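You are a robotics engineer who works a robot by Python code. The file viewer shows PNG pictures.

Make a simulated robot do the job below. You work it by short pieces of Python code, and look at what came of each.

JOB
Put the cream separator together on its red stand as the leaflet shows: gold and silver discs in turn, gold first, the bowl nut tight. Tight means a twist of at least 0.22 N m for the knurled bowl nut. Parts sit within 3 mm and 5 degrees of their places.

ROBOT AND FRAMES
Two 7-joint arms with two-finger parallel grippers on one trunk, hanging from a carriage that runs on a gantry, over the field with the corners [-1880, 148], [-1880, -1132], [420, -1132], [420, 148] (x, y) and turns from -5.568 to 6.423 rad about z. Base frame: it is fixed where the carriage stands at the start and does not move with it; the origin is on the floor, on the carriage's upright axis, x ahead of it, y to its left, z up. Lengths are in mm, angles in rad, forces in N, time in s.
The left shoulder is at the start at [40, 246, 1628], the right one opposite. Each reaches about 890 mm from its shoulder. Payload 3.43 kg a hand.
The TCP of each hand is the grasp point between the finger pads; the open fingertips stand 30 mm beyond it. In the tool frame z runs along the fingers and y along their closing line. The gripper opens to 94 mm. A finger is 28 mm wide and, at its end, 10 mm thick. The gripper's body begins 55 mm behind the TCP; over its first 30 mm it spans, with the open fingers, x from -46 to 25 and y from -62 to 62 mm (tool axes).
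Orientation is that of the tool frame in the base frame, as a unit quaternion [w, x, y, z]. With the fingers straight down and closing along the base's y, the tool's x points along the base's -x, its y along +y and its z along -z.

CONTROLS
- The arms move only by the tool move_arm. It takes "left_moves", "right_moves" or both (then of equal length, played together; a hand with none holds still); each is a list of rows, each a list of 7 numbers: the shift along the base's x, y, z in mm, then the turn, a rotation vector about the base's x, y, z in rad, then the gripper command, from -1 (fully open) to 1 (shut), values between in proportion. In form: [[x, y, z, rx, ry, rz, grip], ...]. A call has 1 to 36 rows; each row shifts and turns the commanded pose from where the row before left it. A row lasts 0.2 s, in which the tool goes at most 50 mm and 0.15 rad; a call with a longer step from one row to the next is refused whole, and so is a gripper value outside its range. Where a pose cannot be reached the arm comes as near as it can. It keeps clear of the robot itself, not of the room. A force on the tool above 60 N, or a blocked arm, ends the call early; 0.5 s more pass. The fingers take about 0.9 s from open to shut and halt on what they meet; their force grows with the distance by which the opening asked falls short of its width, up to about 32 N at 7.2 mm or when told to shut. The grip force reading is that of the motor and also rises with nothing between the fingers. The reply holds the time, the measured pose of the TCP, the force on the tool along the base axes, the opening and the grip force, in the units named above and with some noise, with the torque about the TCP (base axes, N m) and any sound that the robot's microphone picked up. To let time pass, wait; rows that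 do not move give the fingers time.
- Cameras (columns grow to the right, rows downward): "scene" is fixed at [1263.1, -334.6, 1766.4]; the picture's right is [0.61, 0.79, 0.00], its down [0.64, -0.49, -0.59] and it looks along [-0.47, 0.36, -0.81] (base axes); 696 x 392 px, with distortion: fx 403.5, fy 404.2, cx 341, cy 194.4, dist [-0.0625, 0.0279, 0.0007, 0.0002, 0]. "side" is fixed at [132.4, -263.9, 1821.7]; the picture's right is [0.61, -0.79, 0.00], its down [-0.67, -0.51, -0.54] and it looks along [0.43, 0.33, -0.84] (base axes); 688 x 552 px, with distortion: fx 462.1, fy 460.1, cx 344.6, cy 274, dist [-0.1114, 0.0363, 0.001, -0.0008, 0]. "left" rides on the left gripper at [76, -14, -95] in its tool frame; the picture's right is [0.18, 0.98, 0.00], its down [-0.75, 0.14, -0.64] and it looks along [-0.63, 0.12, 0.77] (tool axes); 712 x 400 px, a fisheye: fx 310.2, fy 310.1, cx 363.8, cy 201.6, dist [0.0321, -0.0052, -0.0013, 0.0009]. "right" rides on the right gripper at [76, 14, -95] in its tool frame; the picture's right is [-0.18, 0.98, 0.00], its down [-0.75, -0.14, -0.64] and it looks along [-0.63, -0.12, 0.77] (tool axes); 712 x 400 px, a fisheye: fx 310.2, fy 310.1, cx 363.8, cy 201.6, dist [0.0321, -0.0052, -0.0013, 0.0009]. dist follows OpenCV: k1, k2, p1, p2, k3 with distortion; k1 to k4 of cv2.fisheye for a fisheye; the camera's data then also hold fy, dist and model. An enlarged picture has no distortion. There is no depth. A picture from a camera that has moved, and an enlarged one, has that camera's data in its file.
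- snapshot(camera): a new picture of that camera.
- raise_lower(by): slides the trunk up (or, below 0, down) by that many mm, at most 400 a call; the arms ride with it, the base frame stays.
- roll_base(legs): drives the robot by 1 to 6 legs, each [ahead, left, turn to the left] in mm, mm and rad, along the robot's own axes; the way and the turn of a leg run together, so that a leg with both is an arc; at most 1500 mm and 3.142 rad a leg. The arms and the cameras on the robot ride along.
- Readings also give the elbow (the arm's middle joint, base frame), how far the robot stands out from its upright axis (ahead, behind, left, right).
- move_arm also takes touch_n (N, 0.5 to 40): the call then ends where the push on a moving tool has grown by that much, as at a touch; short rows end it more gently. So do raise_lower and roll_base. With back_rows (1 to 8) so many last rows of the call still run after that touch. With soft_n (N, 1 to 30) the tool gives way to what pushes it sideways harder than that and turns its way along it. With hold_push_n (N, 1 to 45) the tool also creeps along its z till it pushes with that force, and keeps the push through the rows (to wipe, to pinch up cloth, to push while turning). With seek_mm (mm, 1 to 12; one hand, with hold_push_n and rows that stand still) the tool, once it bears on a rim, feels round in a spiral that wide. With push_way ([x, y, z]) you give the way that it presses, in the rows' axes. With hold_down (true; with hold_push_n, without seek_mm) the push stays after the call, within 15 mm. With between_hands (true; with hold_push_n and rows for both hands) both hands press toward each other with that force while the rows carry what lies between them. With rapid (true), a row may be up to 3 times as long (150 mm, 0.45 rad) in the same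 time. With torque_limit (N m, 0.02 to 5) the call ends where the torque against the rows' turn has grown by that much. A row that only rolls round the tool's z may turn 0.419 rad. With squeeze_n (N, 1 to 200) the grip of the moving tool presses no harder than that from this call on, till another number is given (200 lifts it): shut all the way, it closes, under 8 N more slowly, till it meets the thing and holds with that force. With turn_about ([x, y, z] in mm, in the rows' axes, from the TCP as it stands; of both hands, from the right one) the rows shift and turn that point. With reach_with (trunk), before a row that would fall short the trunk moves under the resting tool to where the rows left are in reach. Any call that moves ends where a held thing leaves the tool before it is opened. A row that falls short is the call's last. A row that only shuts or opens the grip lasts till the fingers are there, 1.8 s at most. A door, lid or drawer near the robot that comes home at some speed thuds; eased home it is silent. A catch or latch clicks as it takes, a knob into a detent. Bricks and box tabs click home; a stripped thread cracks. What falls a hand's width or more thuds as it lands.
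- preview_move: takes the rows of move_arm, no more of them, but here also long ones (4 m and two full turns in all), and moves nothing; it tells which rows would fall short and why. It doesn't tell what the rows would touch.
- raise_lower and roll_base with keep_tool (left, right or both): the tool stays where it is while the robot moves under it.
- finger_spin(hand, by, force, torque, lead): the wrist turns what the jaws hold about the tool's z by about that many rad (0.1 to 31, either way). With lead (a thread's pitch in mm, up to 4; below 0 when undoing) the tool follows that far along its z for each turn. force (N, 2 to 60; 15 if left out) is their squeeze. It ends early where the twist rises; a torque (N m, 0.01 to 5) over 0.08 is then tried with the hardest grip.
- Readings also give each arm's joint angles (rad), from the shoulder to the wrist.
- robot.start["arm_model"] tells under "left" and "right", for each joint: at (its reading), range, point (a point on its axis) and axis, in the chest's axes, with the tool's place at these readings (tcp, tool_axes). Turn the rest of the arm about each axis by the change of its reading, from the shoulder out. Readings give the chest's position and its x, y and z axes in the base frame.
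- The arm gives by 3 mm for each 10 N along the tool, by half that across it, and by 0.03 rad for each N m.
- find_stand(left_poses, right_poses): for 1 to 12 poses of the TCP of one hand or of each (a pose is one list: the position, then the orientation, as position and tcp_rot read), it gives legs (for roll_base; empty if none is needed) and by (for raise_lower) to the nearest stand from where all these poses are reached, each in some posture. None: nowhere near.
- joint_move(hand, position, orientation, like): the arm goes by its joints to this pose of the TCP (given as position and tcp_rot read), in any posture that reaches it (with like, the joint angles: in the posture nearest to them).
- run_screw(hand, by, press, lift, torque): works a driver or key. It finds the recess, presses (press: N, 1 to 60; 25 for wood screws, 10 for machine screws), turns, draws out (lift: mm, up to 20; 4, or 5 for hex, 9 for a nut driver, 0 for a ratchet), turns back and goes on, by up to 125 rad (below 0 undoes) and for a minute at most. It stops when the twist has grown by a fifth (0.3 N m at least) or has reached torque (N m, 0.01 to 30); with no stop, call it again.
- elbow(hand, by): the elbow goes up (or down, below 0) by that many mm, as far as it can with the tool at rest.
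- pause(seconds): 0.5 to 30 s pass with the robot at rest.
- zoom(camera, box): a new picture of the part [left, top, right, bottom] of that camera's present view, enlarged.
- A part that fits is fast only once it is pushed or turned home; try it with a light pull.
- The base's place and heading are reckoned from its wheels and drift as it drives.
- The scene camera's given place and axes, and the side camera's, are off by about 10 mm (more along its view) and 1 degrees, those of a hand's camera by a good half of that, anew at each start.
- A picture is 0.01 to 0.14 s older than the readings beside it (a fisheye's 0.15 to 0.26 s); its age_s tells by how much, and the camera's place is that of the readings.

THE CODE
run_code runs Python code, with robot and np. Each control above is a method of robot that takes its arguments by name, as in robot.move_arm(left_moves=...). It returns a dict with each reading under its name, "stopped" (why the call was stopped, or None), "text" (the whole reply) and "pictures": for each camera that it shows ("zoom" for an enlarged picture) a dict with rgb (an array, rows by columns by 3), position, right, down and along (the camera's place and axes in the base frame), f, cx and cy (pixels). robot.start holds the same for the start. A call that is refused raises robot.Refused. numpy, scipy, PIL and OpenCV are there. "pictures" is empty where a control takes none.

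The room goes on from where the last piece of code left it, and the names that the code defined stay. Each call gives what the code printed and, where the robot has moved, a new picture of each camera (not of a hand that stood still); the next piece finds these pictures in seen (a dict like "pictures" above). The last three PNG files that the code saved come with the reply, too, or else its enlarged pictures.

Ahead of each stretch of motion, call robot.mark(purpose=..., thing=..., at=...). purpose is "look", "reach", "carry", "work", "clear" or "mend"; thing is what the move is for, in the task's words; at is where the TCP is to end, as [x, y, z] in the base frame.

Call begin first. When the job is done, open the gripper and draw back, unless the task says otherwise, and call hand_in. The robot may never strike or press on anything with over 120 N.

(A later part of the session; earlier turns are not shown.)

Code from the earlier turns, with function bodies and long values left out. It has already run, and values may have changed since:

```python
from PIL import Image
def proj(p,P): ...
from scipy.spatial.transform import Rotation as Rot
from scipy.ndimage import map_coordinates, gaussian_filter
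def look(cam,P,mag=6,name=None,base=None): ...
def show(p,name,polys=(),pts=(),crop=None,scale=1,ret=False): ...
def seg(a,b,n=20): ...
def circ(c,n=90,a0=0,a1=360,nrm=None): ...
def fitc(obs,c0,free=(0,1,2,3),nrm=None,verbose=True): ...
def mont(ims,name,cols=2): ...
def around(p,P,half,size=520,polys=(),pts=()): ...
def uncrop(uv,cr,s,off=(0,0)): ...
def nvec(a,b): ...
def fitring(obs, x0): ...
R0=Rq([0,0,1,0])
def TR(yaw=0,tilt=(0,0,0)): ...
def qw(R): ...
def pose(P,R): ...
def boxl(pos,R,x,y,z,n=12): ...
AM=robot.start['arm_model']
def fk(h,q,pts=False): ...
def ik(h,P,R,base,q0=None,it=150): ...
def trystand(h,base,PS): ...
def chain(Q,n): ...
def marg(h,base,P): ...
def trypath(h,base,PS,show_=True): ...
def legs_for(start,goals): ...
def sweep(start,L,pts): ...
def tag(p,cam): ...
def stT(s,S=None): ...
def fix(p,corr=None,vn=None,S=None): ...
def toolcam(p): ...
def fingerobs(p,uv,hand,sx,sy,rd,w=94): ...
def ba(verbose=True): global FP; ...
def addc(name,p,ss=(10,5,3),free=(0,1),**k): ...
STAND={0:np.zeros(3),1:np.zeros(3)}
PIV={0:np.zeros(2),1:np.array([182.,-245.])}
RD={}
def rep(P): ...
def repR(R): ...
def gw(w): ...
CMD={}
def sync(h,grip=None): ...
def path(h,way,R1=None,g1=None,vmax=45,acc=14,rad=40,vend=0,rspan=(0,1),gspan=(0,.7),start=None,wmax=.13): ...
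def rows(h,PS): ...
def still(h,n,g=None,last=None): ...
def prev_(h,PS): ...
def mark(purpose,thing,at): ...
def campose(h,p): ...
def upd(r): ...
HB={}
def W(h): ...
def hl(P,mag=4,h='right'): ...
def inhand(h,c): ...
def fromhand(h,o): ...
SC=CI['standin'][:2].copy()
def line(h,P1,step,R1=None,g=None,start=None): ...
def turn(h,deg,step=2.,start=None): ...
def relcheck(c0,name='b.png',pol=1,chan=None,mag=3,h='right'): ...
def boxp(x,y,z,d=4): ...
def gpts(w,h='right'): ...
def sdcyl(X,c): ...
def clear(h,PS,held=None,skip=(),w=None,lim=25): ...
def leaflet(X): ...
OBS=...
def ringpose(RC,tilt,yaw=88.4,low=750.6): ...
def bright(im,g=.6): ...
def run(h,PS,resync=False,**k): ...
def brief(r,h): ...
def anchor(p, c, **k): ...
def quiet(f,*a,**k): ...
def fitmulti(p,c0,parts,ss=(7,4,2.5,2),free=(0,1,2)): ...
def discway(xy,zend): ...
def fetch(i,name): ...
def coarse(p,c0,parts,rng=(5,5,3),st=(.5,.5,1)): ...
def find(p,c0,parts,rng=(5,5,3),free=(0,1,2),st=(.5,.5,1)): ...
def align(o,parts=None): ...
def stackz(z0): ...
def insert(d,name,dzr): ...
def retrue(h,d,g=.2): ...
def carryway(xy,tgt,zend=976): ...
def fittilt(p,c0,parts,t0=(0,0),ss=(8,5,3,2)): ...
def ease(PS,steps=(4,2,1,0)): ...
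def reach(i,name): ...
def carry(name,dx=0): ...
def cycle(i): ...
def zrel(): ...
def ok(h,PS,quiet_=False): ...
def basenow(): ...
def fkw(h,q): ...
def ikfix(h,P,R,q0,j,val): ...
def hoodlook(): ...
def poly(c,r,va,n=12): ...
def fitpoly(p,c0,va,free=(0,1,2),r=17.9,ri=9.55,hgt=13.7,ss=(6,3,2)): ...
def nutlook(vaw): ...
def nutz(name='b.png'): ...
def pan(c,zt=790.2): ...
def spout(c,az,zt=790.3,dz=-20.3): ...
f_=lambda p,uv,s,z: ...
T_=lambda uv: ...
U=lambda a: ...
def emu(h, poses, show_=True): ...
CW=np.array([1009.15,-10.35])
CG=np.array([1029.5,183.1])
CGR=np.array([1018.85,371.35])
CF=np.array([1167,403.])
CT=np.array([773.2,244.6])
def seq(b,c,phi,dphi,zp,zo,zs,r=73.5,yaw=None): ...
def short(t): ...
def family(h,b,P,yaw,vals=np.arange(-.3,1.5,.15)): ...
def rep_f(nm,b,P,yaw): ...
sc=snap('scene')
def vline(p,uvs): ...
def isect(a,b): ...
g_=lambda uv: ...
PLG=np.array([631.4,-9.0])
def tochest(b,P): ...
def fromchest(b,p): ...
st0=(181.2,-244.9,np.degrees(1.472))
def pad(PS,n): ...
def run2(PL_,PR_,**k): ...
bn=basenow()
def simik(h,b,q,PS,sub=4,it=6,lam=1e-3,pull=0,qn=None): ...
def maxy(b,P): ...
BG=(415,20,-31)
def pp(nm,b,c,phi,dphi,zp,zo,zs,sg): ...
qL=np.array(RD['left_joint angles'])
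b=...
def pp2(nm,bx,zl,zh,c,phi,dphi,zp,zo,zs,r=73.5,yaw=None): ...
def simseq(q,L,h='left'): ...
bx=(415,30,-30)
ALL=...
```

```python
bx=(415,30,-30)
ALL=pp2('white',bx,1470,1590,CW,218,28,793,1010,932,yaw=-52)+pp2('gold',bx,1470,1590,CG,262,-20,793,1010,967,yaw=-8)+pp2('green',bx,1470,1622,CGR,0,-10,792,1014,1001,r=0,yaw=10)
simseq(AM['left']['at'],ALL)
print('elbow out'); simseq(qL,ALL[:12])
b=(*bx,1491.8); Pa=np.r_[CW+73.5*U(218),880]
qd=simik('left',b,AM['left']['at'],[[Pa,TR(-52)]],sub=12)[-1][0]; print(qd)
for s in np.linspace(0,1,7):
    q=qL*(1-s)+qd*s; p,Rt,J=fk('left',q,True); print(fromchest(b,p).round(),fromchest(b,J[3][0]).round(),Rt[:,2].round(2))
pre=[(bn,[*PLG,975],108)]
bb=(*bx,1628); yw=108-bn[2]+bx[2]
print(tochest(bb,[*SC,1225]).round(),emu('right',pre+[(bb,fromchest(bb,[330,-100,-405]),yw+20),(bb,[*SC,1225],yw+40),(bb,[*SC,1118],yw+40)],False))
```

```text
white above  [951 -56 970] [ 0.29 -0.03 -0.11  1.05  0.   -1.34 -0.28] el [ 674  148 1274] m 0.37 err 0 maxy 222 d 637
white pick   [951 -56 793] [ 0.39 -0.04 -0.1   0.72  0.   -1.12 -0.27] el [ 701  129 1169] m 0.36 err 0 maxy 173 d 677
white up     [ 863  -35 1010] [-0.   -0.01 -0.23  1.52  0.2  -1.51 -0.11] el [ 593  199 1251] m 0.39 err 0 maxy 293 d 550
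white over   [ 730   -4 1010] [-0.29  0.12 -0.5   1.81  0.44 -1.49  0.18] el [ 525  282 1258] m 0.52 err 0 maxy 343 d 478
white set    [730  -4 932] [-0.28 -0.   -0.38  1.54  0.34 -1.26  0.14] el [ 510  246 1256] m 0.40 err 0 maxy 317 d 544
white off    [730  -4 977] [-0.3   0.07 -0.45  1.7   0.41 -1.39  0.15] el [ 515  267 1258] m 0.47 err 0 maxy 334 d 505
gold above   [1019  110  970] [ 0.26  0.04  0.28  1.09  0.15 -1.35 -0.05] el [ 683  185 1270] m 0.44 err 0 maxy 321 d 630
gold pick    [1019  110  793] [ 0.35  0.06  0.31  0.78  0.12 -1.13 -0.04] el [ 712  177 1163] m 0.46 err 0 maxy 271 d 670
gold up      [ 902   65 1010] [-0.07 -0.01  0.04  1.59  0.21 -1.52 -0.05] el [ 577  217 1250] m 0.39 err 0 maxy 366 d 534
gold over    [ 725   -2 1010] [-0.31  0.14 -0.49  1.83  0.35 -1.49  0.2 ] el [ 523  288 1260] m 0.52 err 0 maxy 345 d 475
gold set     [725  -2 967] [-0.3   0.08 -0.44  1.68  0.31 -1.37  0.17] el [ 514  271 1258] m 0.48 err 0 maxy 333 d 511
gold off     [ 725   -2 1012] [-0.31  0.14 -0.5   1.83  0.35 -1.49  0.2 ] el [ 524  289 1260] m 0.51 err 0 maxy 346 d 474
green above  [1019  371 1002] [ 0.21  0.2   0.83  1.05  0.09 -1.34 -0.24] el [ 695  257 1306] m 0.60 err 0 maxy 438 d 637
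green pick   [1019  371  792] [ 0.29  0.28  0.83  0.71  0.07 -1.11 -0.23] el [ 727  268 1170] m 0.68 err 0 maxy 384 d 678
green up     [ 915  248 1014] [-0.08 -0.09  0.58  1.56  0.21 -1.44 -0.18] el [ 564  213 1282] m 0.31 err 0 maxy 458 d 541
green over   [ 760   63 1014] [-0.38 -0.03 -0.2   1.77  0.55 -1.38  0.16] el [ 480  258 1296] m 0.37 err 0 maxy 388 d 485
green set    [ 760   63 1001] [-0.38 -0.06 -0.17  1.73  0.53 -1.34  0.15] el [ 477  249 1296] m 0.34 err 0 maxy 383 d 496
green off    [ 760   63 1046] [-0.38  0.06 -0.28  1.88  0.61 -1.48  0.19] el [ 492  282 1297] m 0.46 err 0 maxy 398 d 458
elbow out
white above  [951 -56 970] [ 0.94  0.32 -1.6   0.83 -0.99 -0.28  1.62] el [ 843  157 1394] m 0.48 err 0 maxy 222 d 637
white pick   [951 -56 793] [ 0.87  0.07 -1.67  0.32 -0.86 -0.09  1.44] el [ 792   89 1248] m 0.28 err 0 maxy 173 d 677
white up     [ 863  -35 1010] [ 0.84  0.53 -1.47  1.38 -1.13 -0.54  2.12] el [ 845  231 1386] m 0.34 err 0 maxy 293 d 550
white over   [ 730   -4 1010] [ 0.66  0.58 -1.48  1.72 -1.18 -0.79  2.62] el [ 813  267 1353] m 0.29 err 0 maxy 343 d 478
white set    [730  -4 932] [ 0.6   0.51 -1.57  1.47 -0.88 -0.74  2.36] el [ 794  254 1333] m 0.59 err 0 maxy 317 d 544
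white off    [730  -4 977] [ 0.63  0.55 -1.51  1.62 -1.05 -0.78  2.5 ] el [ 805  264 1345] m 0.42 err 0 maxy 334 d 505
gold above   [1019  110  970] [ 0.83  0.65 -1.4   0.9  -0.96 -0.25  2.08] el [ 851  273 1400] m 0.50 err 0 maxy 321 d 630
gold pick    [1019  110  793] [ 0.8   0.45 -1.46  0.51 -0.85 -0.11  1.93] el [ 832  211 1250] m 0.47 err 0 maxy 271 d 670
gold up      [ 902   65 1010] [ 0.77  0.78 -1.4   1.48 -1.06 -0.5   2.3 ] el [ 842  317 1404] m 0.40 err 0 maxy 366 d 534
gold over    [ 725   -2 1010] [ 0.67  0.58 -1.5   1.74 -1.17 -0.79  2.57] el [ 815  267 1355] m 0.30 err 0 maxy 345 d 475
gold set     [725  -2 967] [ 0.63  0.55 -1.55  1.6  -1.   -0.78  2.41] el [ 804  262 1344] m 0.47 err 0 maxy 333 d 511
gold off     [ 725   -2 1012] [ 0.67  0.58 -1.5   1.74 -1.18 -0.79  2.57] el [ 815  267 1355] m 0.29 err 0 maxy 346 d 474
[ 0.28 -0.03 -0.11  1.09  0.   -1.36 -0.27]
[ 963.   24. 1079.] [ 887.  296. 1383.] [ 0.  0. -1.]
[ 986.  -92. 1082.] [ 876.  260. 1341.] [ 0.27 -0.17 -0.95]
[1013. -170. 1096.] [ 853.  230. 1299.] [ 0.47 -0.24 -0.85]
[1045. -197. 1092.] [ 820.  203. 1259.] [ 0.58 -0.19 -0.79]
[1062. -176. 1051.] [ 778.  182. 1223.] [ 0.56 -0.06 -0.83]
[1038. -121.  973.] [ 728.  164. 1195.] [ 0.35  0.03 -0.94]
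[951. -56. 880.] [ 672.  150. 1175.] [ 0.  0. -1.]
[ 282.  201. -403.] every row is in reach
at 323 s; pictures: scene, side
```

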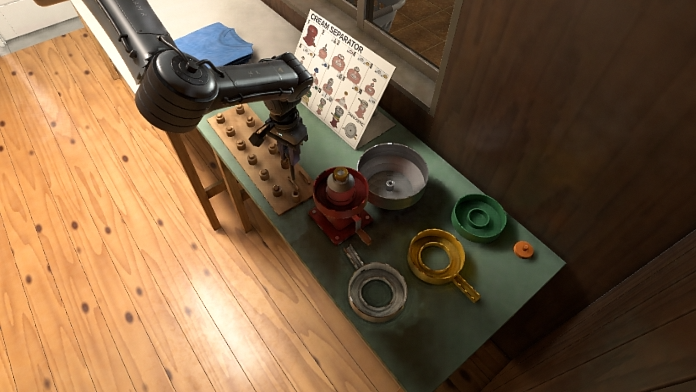

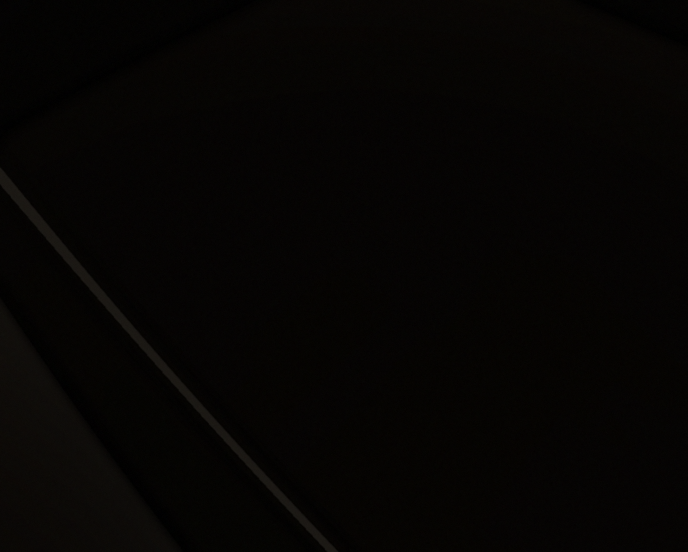

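```python
def sweep2(start,L,pts):
    x,y,h=start; h=np.radians(h); T=[]
    for a,l,t in L:
        for i in range(40):
            hm=h+t/80; x+=(a*np.cos(hm)-l*np.sin(hm))/40; y+=(a*np.sin(hm)+l*np.cos(hm))/40; h+=t/40
            T.append([[x+p[0]*np.cos(h)-p[1]*np.sin(h),y+p[0]*np.sin(h)+p[1]*np.cos(h)] for p in pts])
    return np.array(T)
bn=basenow(); BG=(415,30,-30)
pts=[tochest(bn,p)[:2] for p in(CMD['left'][0],RD['left_elbow'],CMD['right'][0],RD['right_elbow'])]+[(0,0)]; print(np.round(pts))
for mid in[(330,-245,0),(330,-235,-8),(300,-250,10)]:
    LG=legs_for(st0,[mid,BG]); T=sweep2(st0,LG,pts)
    print(mid,np.round(LG,2).tolist(),'max y hand/elbow',T[:,0,1].max().round(),T[:,1,1].max().round(),'plug-stand',np.linalg.norm(T[:,2]-SC,axis=1).min().round(),'min y',T[:,2:4,1].min().round(),'max x',T[:,2:,0].max(0).round())
print(proj(fix(sc),np.array([[268,-885,0],[500,-750,0],[268,-885,700.]])))
```

```text
[[ 480.  270.]
 [ 274.  467.]
 [ 285. -422.]
 [  65. -561.]
 [   0.    0.]]
(330, -245, 0) [[120.84, -109.6, -1.47], [11.05, 290.94, -0.52]] max y hand/elbow 330.0 323.0 plug-stand 143.0 min y -806.0 max x [750. 755. 415.]
(330, -235, -8) [[137.51, -94.02, -1.61], [-5.94, 279.95, -0.38]] max y hand/elbow 334.0 333.0 plug-stand 144.0 min y -800.0 max x [741. 752. 415.]
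(300, -250, 10) [[82.7, -97.27, -1.3], [65.96, 301.81, -0.7]] max y hand/elbow 322.0 315.0 plug-stand 144.0 min y -792.0 max x [745. 754. 415.]
[[ 96.55 347.69]
 [147.01 373.5 ]
 [-23.14 281.75]]
at 323 s; pictures: none, as the robot has not moved
```

```python
LG=legs_for(st0,[(310,-228,10),BG]); print(LG)
b_old=basenow(); REL={h:(tochest(b_old,rep(CMD[h][0])),Rot.from_euler('z',-b_old[2],degrees=True)*repR(CMD[h][1])) for h in('left','right')}
mark('reach','white spout pan',fromchest((*BG,1491.8),REL['left'][0]))
STAND[2]=np.zeros(3); PIV[2]=np.array([415.,30.]); CURS=2
r=upd(robot.roll_base(legs=LG)); print(r['text'])
def recmd():
    b=basenow(); Rs,ts=stT(CURS)
    for h in REL: CMD[h]=[Rs@fromchest(b,REL[h][0])+ts,Rot.from_matrix(Rs)*Rot.from_euler('z',b[2],degrees=True)*REL[h][1],CMD[h][2]]
recmd(); print(CMD['left'][0],W('left')[0],CMD['right'][0],W('right')[0])
```

```text
[[107.32735073962995, -89.08763893312775, -1.297467074800567], [59.81083384777282, 277.9231895318699, -0.6981317007977318]]
time: 328.3
left_position: [967.1, 7.5, 1078.6]
left_tcp_rot: [0.003, 0.267, 0.964, -0.001]
left_force: [0.1, 0.1, -0.3]
left_wrist_torque: [-0.01, 0.04, -0.02]
left_gripper_width: 94.0
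left_grasp_force: 0.1
left_joint angles: [1.112, 0.791, -1.354, 1.604, -1.456, -0.325, 2.328]
left_elbow: [895.6, 279.0, 1383.3]
right_position: [446.5, -486.5, 973.9]
right_tcp_rot: [0.003, 0.062, 0.998, 0.006]
right_force: [0.0, 0.2, 0.3]
right_wrist_torque: [-0.01, -0.01, -0.01]
right_gripper_width: 22.9
right_grasp_force: 16.9
right_joint angles: [0.007, 1.26, -0.625, 1.88, -1.054, -0.464, 1.438]
right_elbow: [187.9, -494.4, 1370.3]
trunk travel left (down, up): [-645.0, 136.0]
robot x, y, heading: [419.1, 22.4, -0.54]
stands out: [556.0, 94.0, 543.0, 641.0]
chest position: [420.6, 23.0, 1492.6]
chest axes: [[0.8579, -0.5138, -0.0001], [0.5138, 0.8579, 0.0], [0.0001, 0.0, 1.0]]
[ 970.3    7.4 1080. ] [ 967.53    7.53 1080.19] [ 447.74 -485.89  975.8 ] [ 446.23 -486.24  974.46]
at 328 s; pictures: scene, right, left, side
```

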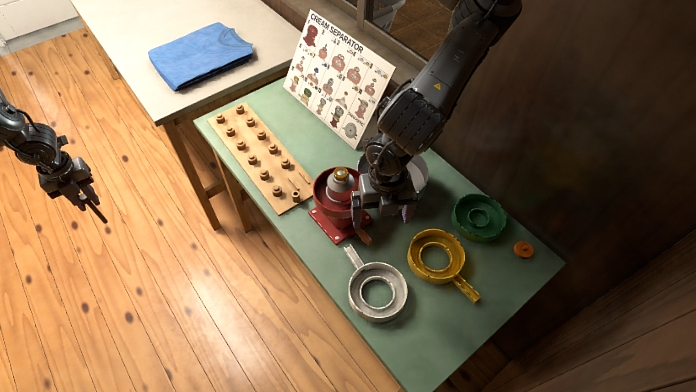

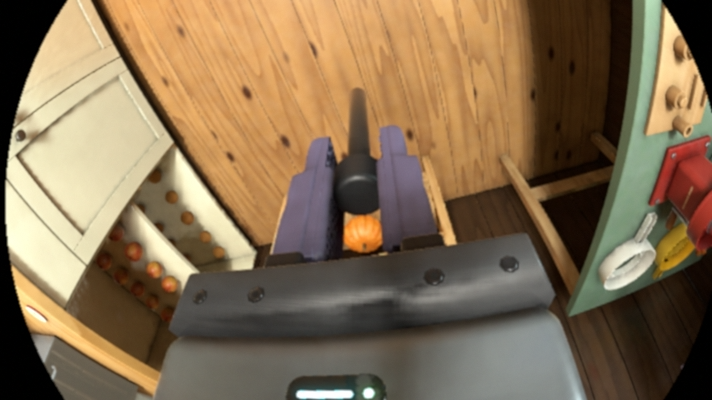

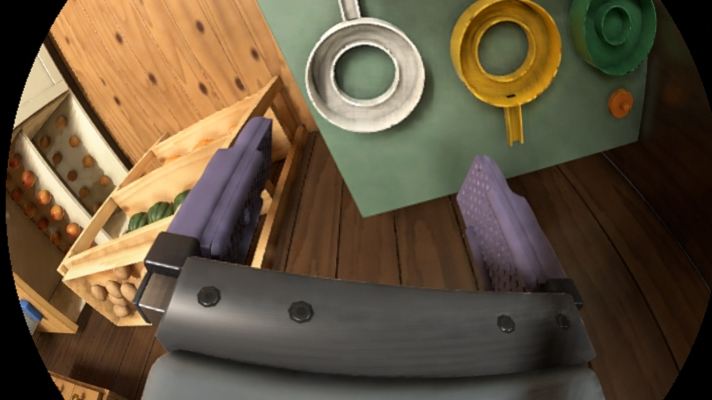

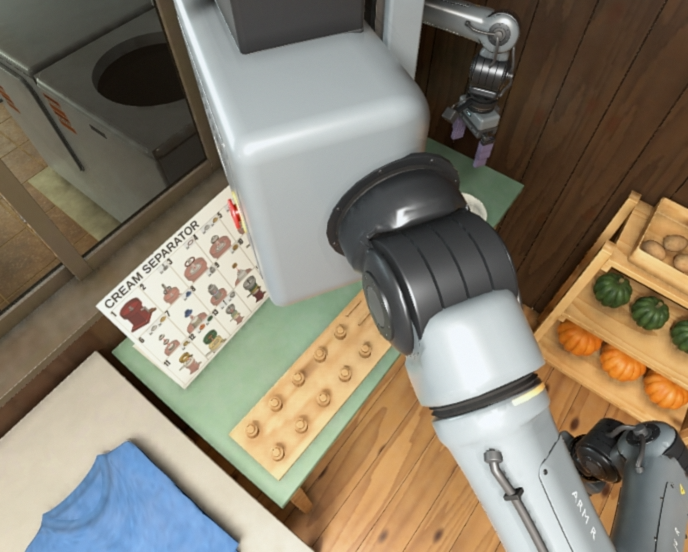

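```python
Zw=look('scene',[1005,-10,775],6); Zg=look('scene',[1035,185,775],6); Zgr=look('scene',[1030,375,775],6)
Lw=hl([*CW,780],4,'left'); Lg=hl([*CG,780],4,'left'); Lgr=hl([*CGR,780],4,'left')
PANP=[(0,72,0,360),(0,75,0,360),(-20,42,0,360),(-20,45,0,360)]; GRP=[(0,72,0,360),(0,75,0,360),(-14.2,27.8,0,360),(-14.2,31,0,360)]
ims=[]
for p,c,parts in[(Zw,CW,PANP),(Zg,CG,PANP),(Zgr,CGR,GRP),(Lw,CW,PANP),(Lg,CG,PANP),(Lgr,CGR,GRP)]:
    c1,ql=find(p,np.r_[c,790.2],parts,rng=(8,8,0),free=(0,1),st=(1,1,1)); print(p['cam'],c1,c1[:2]-c,round(ql,2))
    if p['cam']=='left': ims.append(bright(show(p,None,[circ([*c1[:2],c1[2]+q_[0],q_[1]],70) for q_ in parts],scale=.9,ret=True)))
mont(ims,'a.png',3)
```

```text
scene [1008.97  -10.22  790.2 ] [-0.18  0.13] 0.98
scene [1029.65  182.96  790.2 ] [ 0.15 -0.14] 0.97
scene [1019.02  371.14  790.2 ] [ 0.17 -0.21] 0.97
left [1009.81   -9.63  790.2 ] [0.66 0.72] 0.62
left [1030.06  184.92  790.2 ] [0.56 1.82] 0.57
left [1018.93  374.54  790.2 ] [0.08 3.19] 0.7
at 328 s; pictures: a.png
```

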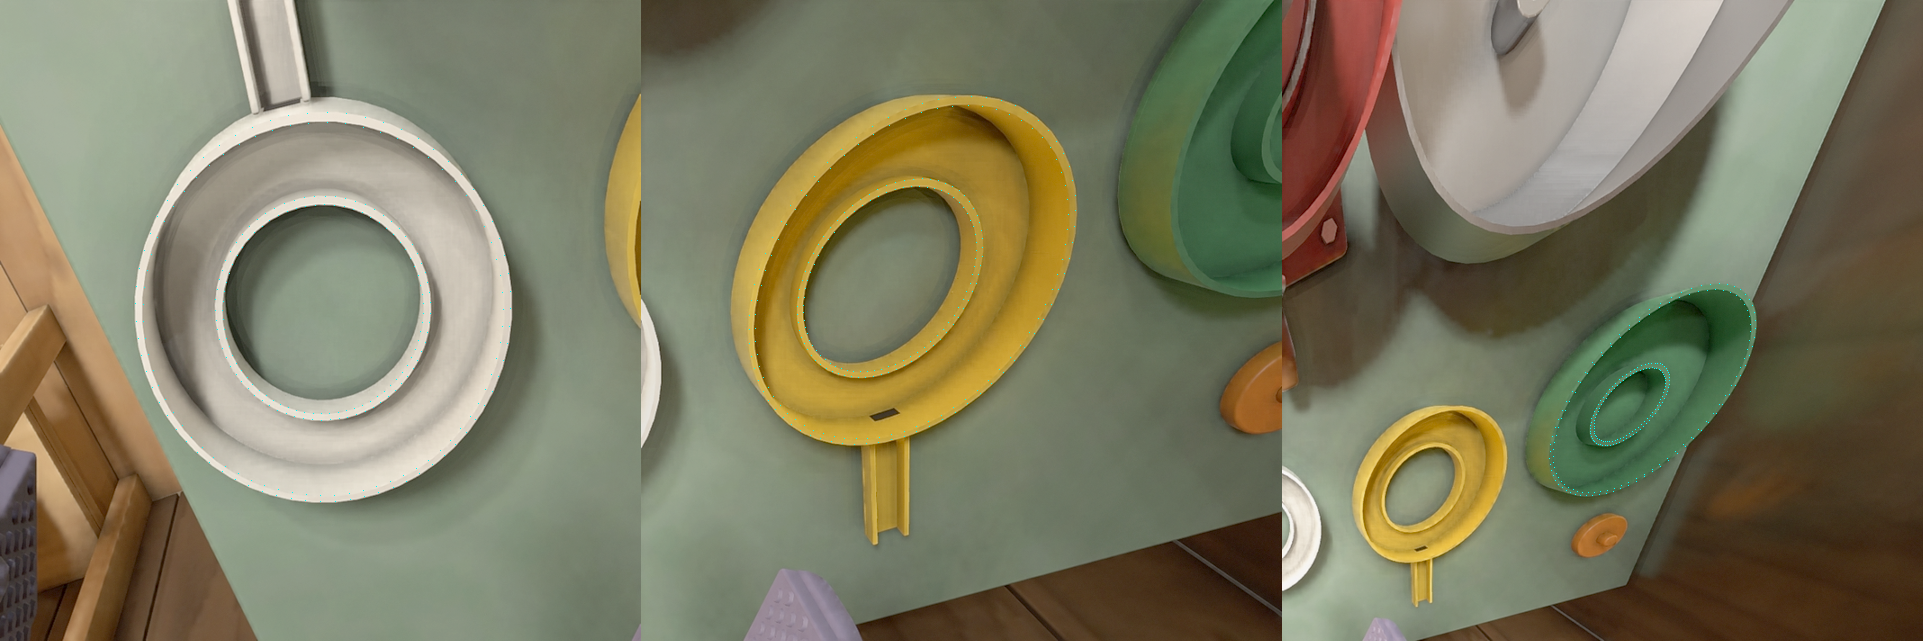

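```python
yawof=lambda R:(R*R0.inv()).as_euler('xyz',degrees=True)[2]
print(yawof(CMD['left'][1]),yawof(W('left')[1]),yawof(CMD['right'][1]),yawof(W('right')[1]))
CMD['left'][0]=np.array([967.6,7.5,1079.6]); CMD['left'][1]=TR(-30.9); CMD['right'][0]=np.array([446.4,-486.3,974.5])
CW=np.array([1009.05,-10.3])
OBS.pop('plug'); OBS['crank']=(865,63,770,850,30)
OBS['white']=(*CW,750,790.3,75,72); OBS['whitein']=(*CW,750,770.3,45,42); OBS['whitefloor']=(*CW,750,758.6,75)
OBS['gold']=(*CG,750,790.3,75); OBS['green']=(*CGR,750,790.3,75)
PHI=218.; GW=np.r_[CW+73.5*U(PHI),793.]; RW=TR(PHI+90-360)
PS=ease(path('left',[[*GW[:2],900,120],[*GW[:2],849]],RW,gw(19),vend=7,gspan=(0,1),rspan=(0,.85)),(4,2,1,0)); print(len(PS),PS[-1][0])
clear('left',PS+line('left',GW,10,start=PS[-1]),w=19)
assert ok('left',PS)
mark('reach','white spout pan',GW); r=run('left',PS); print(r['left_elbow'],r['chest position'])
```

```text
-30.779940052892876 -30.724238523274913 -6.979940052892889 -7.396019187933355
12 [951.13 -55.55 842.  ]
clearance {('fingers', 'white'): (6.3, 16), ('fingers', 'whitein'): (9.0, 16), ('fingers', 'whitefloor'): (4.4, 16), ('fingers', 'table'): (13.4, 16)}
err [-0.81 -0.3  -0.03] [-0.04 -0.33  0.29] t 330.8 stop  | P [950.3 -55.8 842. ] yaw -51.7 F [-0.1, 0.4, 0.3] T [-0.02, 0.04, -0.01] w 18.9 0.1 q [ 0.92  0.3  -1.69  0.77 -0.9  -0.21  1.64]
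[843.5, 139.6, 1285.1] [419.6, 21.7, 1491.1]
at 331 s; pictures: scene, left, side
```

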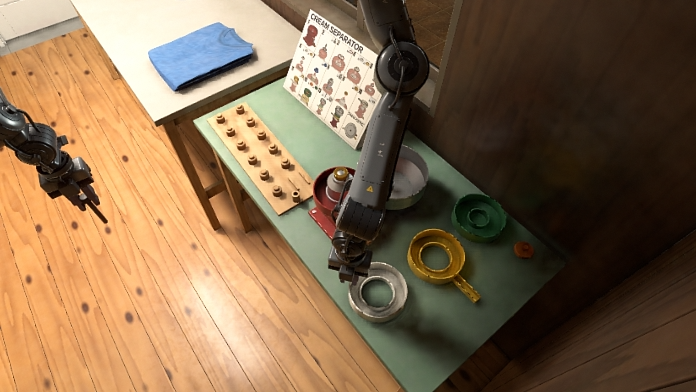

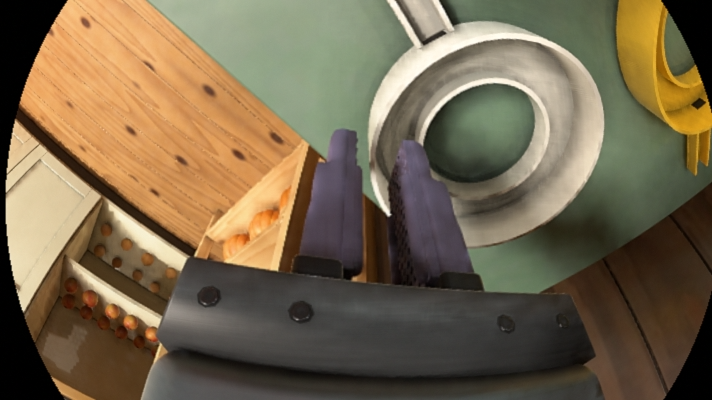

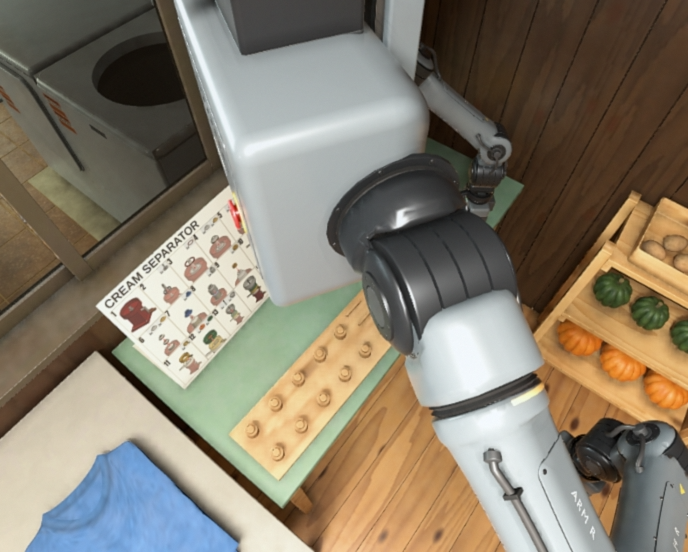

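```python
b=basenow(); o=simik('left',b,AM['left']['at'],[[CMD['left'][0],RW]],sub=12)[-1]; print(o)
V1=[hl([*CW,780],2.6,'left')]
r=upd(robot.elbow(hand='left',by=float(round(o[1][2]-RD['left_elbow'][2]-5)))); brief(r,'left'); print(r['left_elbow'],r['chest position'],W('left')[0]-CMD['left'][0])
```

```text
(array([ 0.28, -0.02, -0.08,  0.97,  0.  , -1.25, -0.28]), array([ 680.81,  139.7 , 1174.19]), np.float64(2.6812987050722663e-13))
t 333.6 stop  | P [949.5 -55.9 843.1] yaw -51.7 F [0.7, 0.1, 1.1] T [0.0, 0.0, -0.01] w 18.9 0.1 q [ 0.3   0.03 -0.14  0.96 -0.21 -1.24 -0.04]
[694.4, 151.1, 1178.0] [419.1, 22.2, 1491.3] [-1.67 -0.3   1.09]
at 334 s; pictures: scene, side, 731_zoom.png
```

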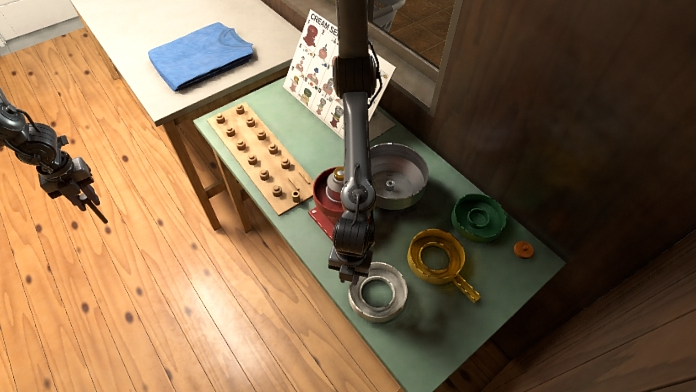

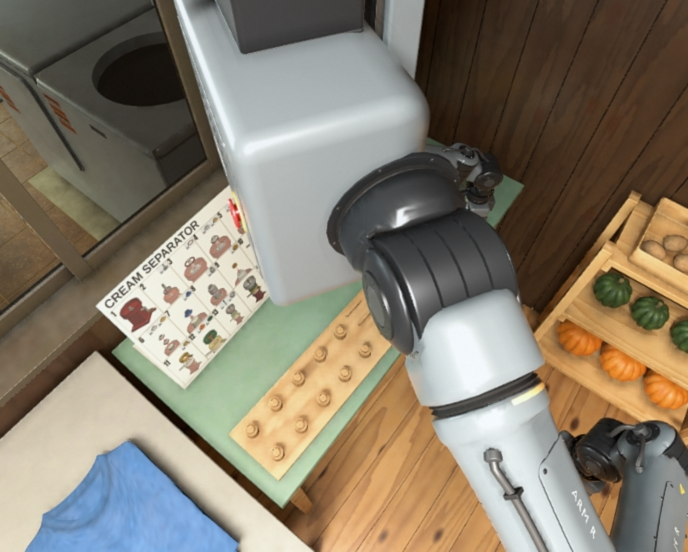

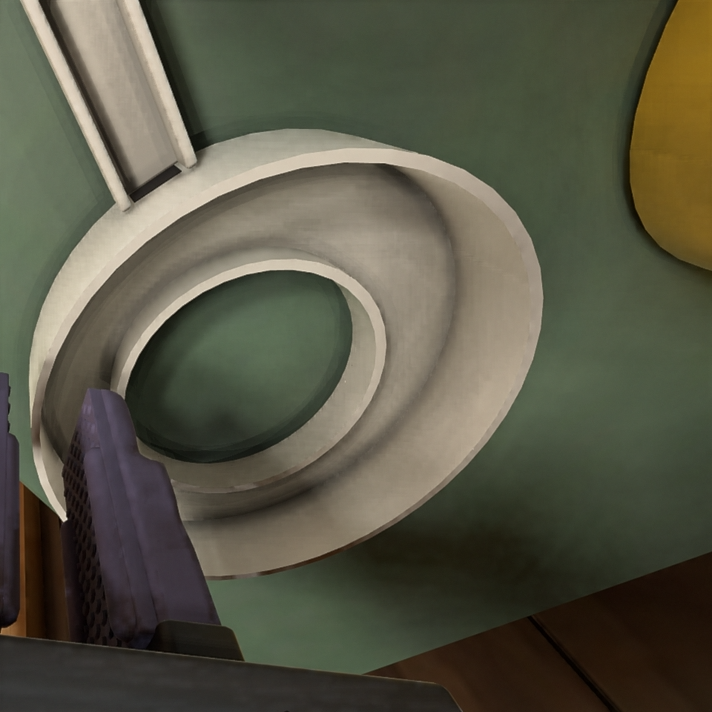

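```python
a=hl(fromhand('left',[0,55,55]),2.6,'left')
for p in(V1[0],a):
    c1,ql=find(p,np.r_[CW,790.2],PANP,rng=(5,5,4),st=(1,1,1)); print(c1,round(ql,2),'in hand',inhand('left',c1))
    print(fittilt(p,c1,PANP,ss=(4,3,2)))
f=hl(fromhand('left',[0,0,20]),6,'left'); w=18.9
tp=[fromhand('left',[sx*13.8,sy*(w/2+.3),29.7]) for sx in(-1,1) for sy in(-1,1)]
ln=[seg(fromhand('left',[13.8,sy*(w/2+.3),29.7]),fromhand('left',[13.8,sy*(w/2+.3),-30]),30) for sy in(-1,1)]+[seg(fromhand('left',[13.8,sy*(w/2+.3),29.7]),fromhand('left',[-13.8,sy*(w/2+.3),29.7]),14) for sy in(-1,1)]
mont([bright(show(a,None,[circ([*c1[:2],c1[2]+q_[0],q_[1]],90) for q_ in PANP],scale=1.3,ret=True)),bright(show(f,None,ln,tp,scale=1.3,ret=True))],'a.png')
b=look('scene',fromhand('left',[0,0,20]),6); Image.fromarray(bright(around(b,fromhand('left',[0,0,20]),55,900,ln,tp))).save('b.png')
```

```text
[1009.13   -9.38  791.22] 0.8 in hand [-0.23 75.46 52.11]
(array([1009.11,   -9.45,  791.25,    0.  ,   -0.  ]), 0.8041666666666667)
[1009.18   -9.28  794.  ] 0.81 in hand [-0.19 75.57 49.34]
(array([1009.27,   -9.34,  793.73,   -0.  ,   -0.  ]), 0.8083333333333333)
crop scene (214, 63, 475, 324) 3.44
at 334 s; pictures: a.png, b.png
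```

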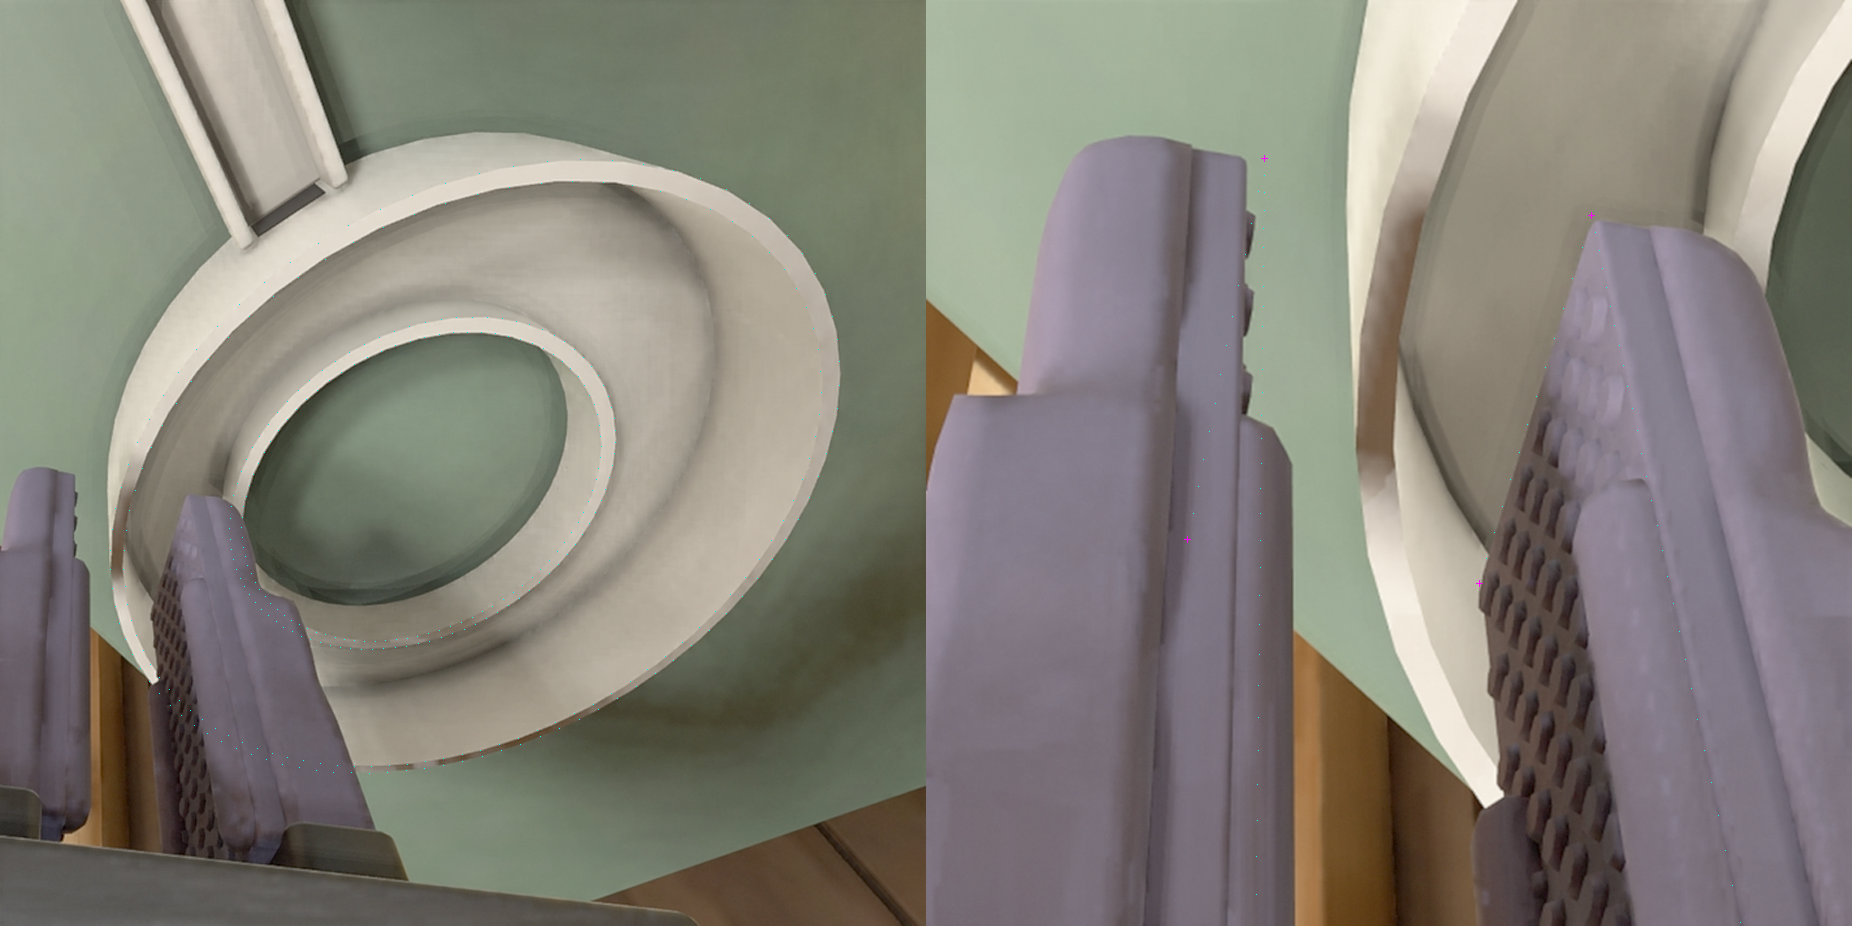

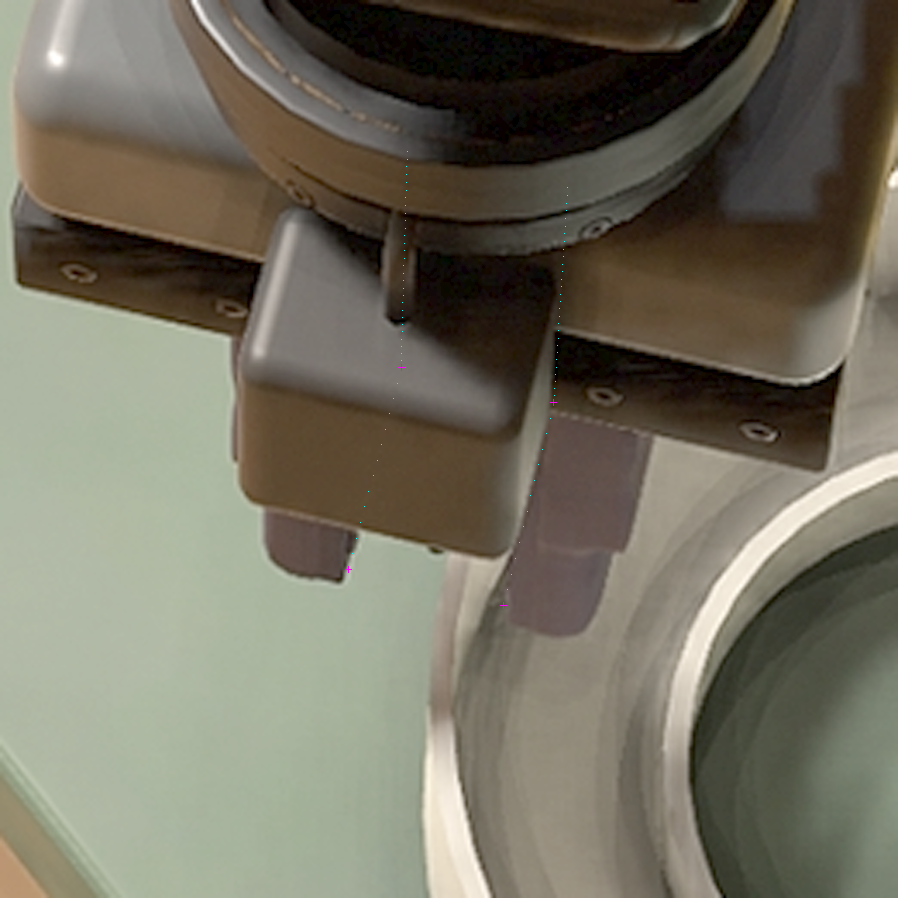

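```python
o=inhand('left',c1); P=CMD['left'][0]+RW.apply(o-[0,72.8,3]); print(P)
PS=path('left',[[*P[:2],P[2]+32,10],P],RW); PS+=still('left',1,1,PS[-1]); assert ok('left',PS)
r=run('left',PS); print(r['left_elbow'],r['chest position'])
def panfit(parts=PANP,o0=(0,72.8,3),mag=2.3,rng=(4,4,4)):
    a=hl(fromhand('left',[0,o0[1]*.75,o0[2]+8]),mag,'left'); c,ql=find(a,fromhand('left',o0),parts,rng=rng,st=(1,1,1)); y,q2=fittilt(a,c,parts,ss=(6,4,3,2))
    print('pan',y[:3].round(2),'tilt',np.degrees(y[3:]).round(2),'q',round(ql,2),round(q2,2),'in hand',inhand('left',y).round(2))
    n=nvec(*y[3:]); return y,a,[circ([*(y[:3]+n*q_[0]),q_[1]],90,nrm=n) for q_ in parts]
y,a,L=panfit()
Image.fromarray(bright(show(a,None,L,scale=1.5,ret=True))).save('a.png')
```

```text
[953.43 -53.99 795.66]
err [-0.49 -0.27  0.07] [-0.13 -0.31  0.22] t 335.3 stop  | P [952.9 -54.3 795.7] yaw -51.8 F [-0.6, -0.4, 0.4] T [-0.05, 0.06, 0.03] w 4.9 31.7 q [ 0.41  0.02 -0.17  0.64 -0.17 -1.03 -0.07]
[721.1, 131.0, 1195.6] [419.0, 22.1, 1491.3]
pan [1009.8   -10.18  792.11] tilt [-0.27 -0.33] q 0.7 0.78 in hand [-0.53 71.94  3.84]
at 335 s; pictures: scene, left, side, a.png
```

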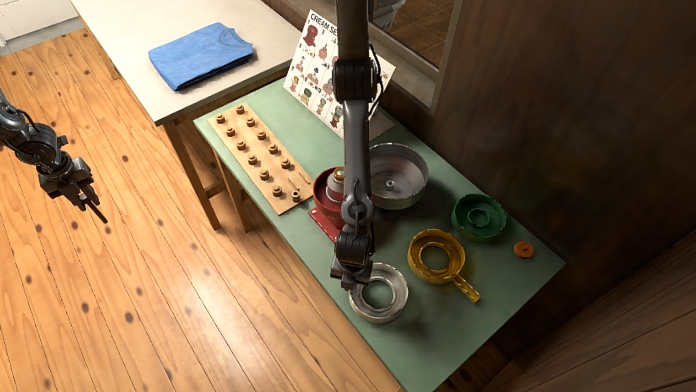

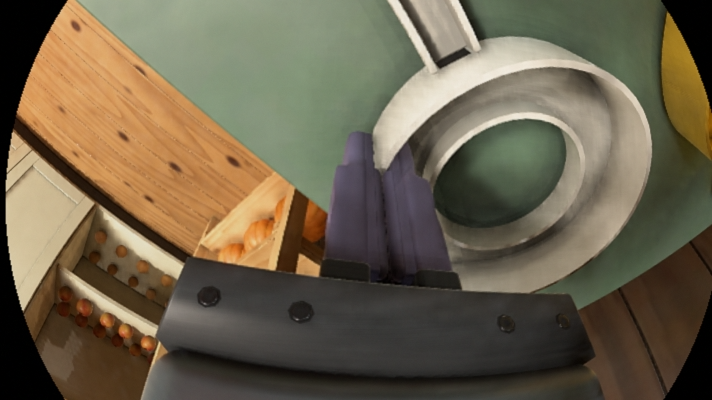

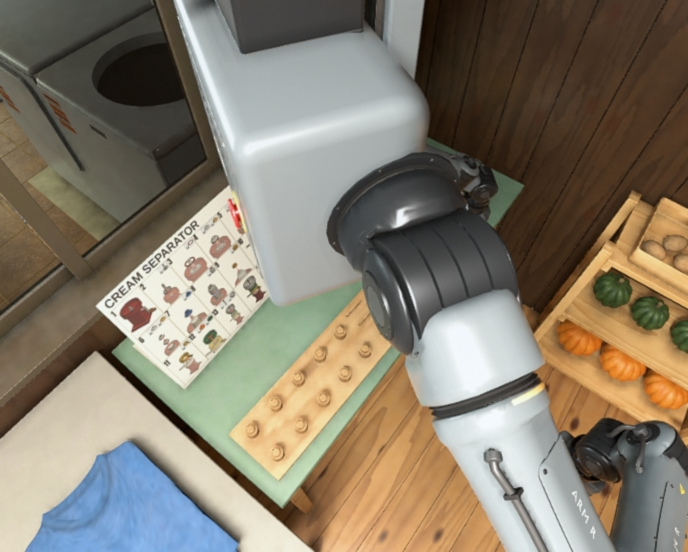

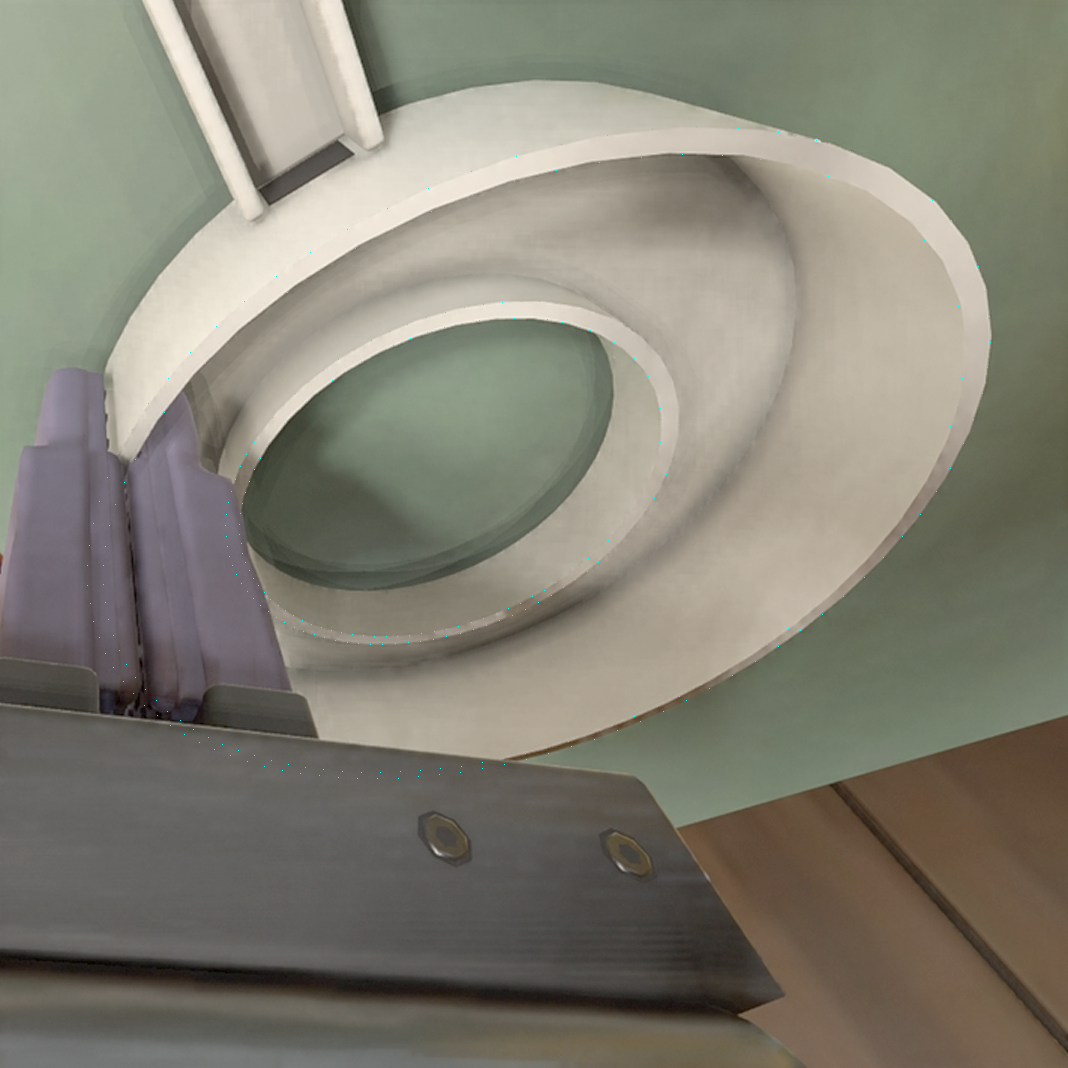

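```python
def nh(y): return W('left')[1].inv().apply(nvec(*y[3:]))
N0=nh(y); O0=inhand('left',y); print(N0)
def lift(by):
    z0=RD['chest position'][2]; r=upd(robot.raise_lower(by=by))
    for h in CMD: CMD[h]=[CMD[h][0]+[0,0,by],CMD[h][1],CMD[h][2]]
    print('err',(W('left')[0]-CMD['left'][0]).round(2),end=' '); brief(r,'left'); print(r['chest position'],r['trunk travel left (down, up)'],'right w',r['right_gripper_width']); return r
mark('carry','white spout pan',[*(SC+73*U(246)),935]); r=lift(120)
y,a,L=panfit(o0=O0); print('normal change',np.degrees(nh(y)-N0))
b=look('scene',y[:3]+[-20,0,-20],5)
mont([bright(show(a,None,L,ret=True)),bright(show(b,None,L,scale=1.5,ret=True))],'a.png')
```

```text
[-0.01 -0.   -1.  ]
err [-0.31 -0.13 -0.22] t 337.3 stop  | P [953.1 -54.1 915.4] yaw -51.7 F [-0.4, -0.7, -0.7] T [-0.04, 0.01, 0.03] w 4.8 31.9 q [ 0.41  0.02 -0.16  0.64 -0.15 -1.03 -0.09]
[420.0, 22.5, 1612.3] [-765.0, 16.0] right w 22.9
pan [1010.25  -10.44  912.11] tilt [-0.22 -0.39] q 0.7 0.76 in hand [-1.1  71.91  3.42]
normal change [-0.03 -0.1   0.  ]
at 337 s; pictures: scene, right, left, side
```

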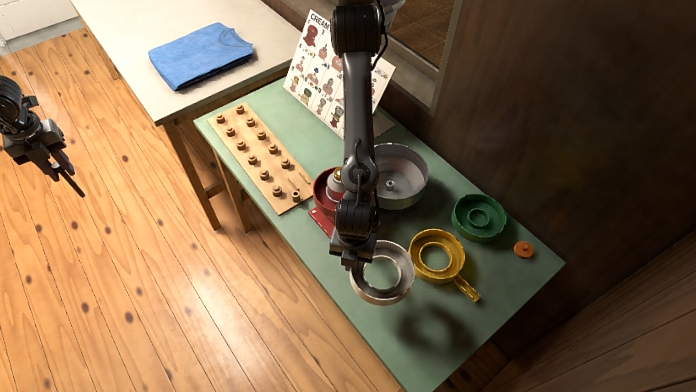

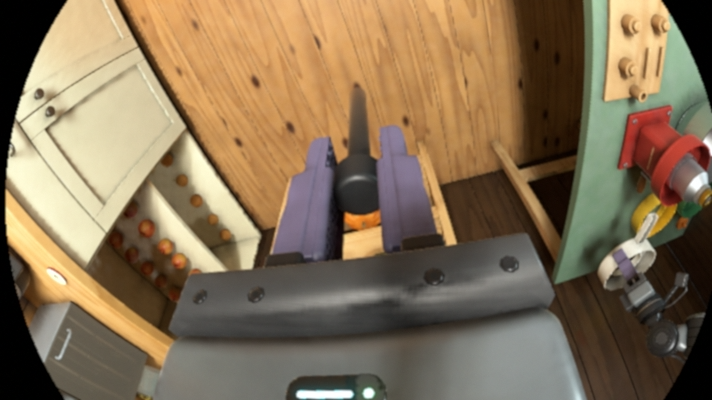

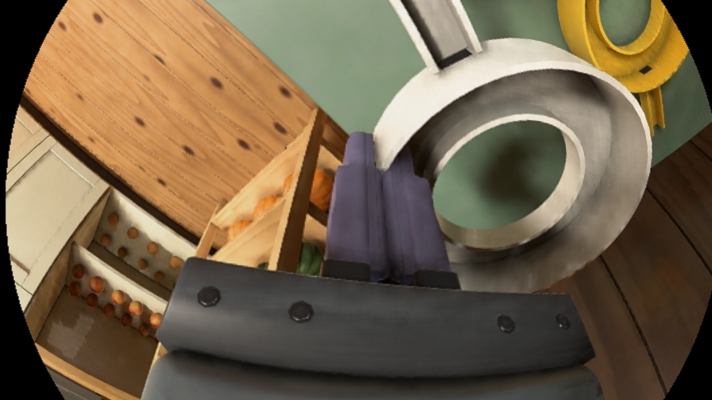

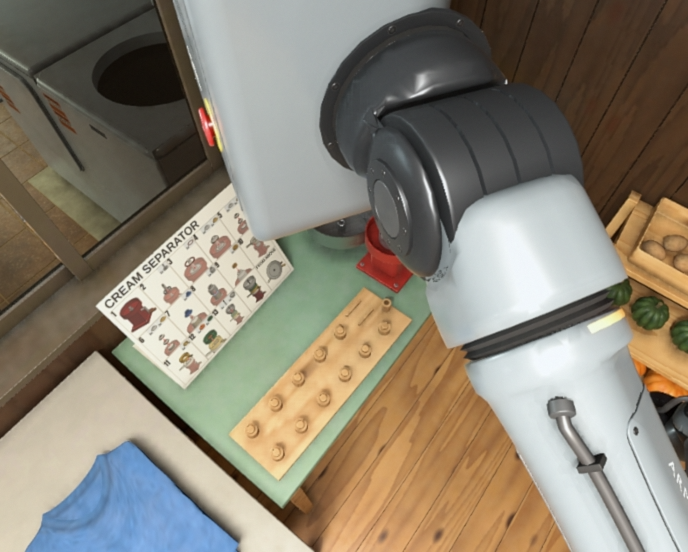

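```python
rz=look('right',y[:3]+[-30,0,-25],7,base=HB['right'])
def spoutL(c,az,r0=78,r1=152,n=30,ys=(-12,-9,9,12),dz=-20.3):
    R=Rot.from_euler('z',az,degrees=True); return [np.array(c[:3])+R.apply(seg(np.array([r0,y_,dz]),np.array([r1,y_,dz]),n)) for y_ in ys]
def fitspout(p,c,az0,rng=4,r0=80,r1=150,ys=(-12,-9,9,12),dz=-20.3):
    q=fix(p); im=gaussian_filter((p['rgb']/255.)**.6,(1.2,1.2,0)); H_,W_=im.shape[:2]; out=[]
    for az in np.arange(az0-rng,az0+rng+1e-6,.1):
        A=np.vstack(spoutL(c,az,r0,r1,40,[y_-.4 for y_ in ys],dz)); B=np.vstack(spoutL(c,az,r0,r1,40,[y_+.4 for y_ in ys],dz)); ua,ub=proj(q,A),proj(q,B)
        m=(ua[:,0]>3)&(ua[:,0]<W_-4)&(ua[:,1]>3)&(ua[:,1]<H_-4)
        s=lambda u:np.stack([map_coordinates(im[...,j],[u[m,1],u[m,0]],order=1) for j in range(3)],1)
        out.append((np.sqrt(np.minimum(np.linalg.norm(s(ua)-s(ub),axis=1),.12)).mean() if m.sum()>10 else 0,az))
    return round(max(out)[1],2),round(max(out)[0],3)
sp=hl(y[:3]+np.r_[100*U(172),-20],4,'left')
az,sc_=fitspout(sp,y,171.8); print(az,sc_)
mont([bright(show(sp,None,spoutL(y,az),ret=True)),bright(np.rot90(rz['rgb'],-1).copy())],'a.png')
```

```text
170.2 0.298
at 337 s; pictures: a.png
```

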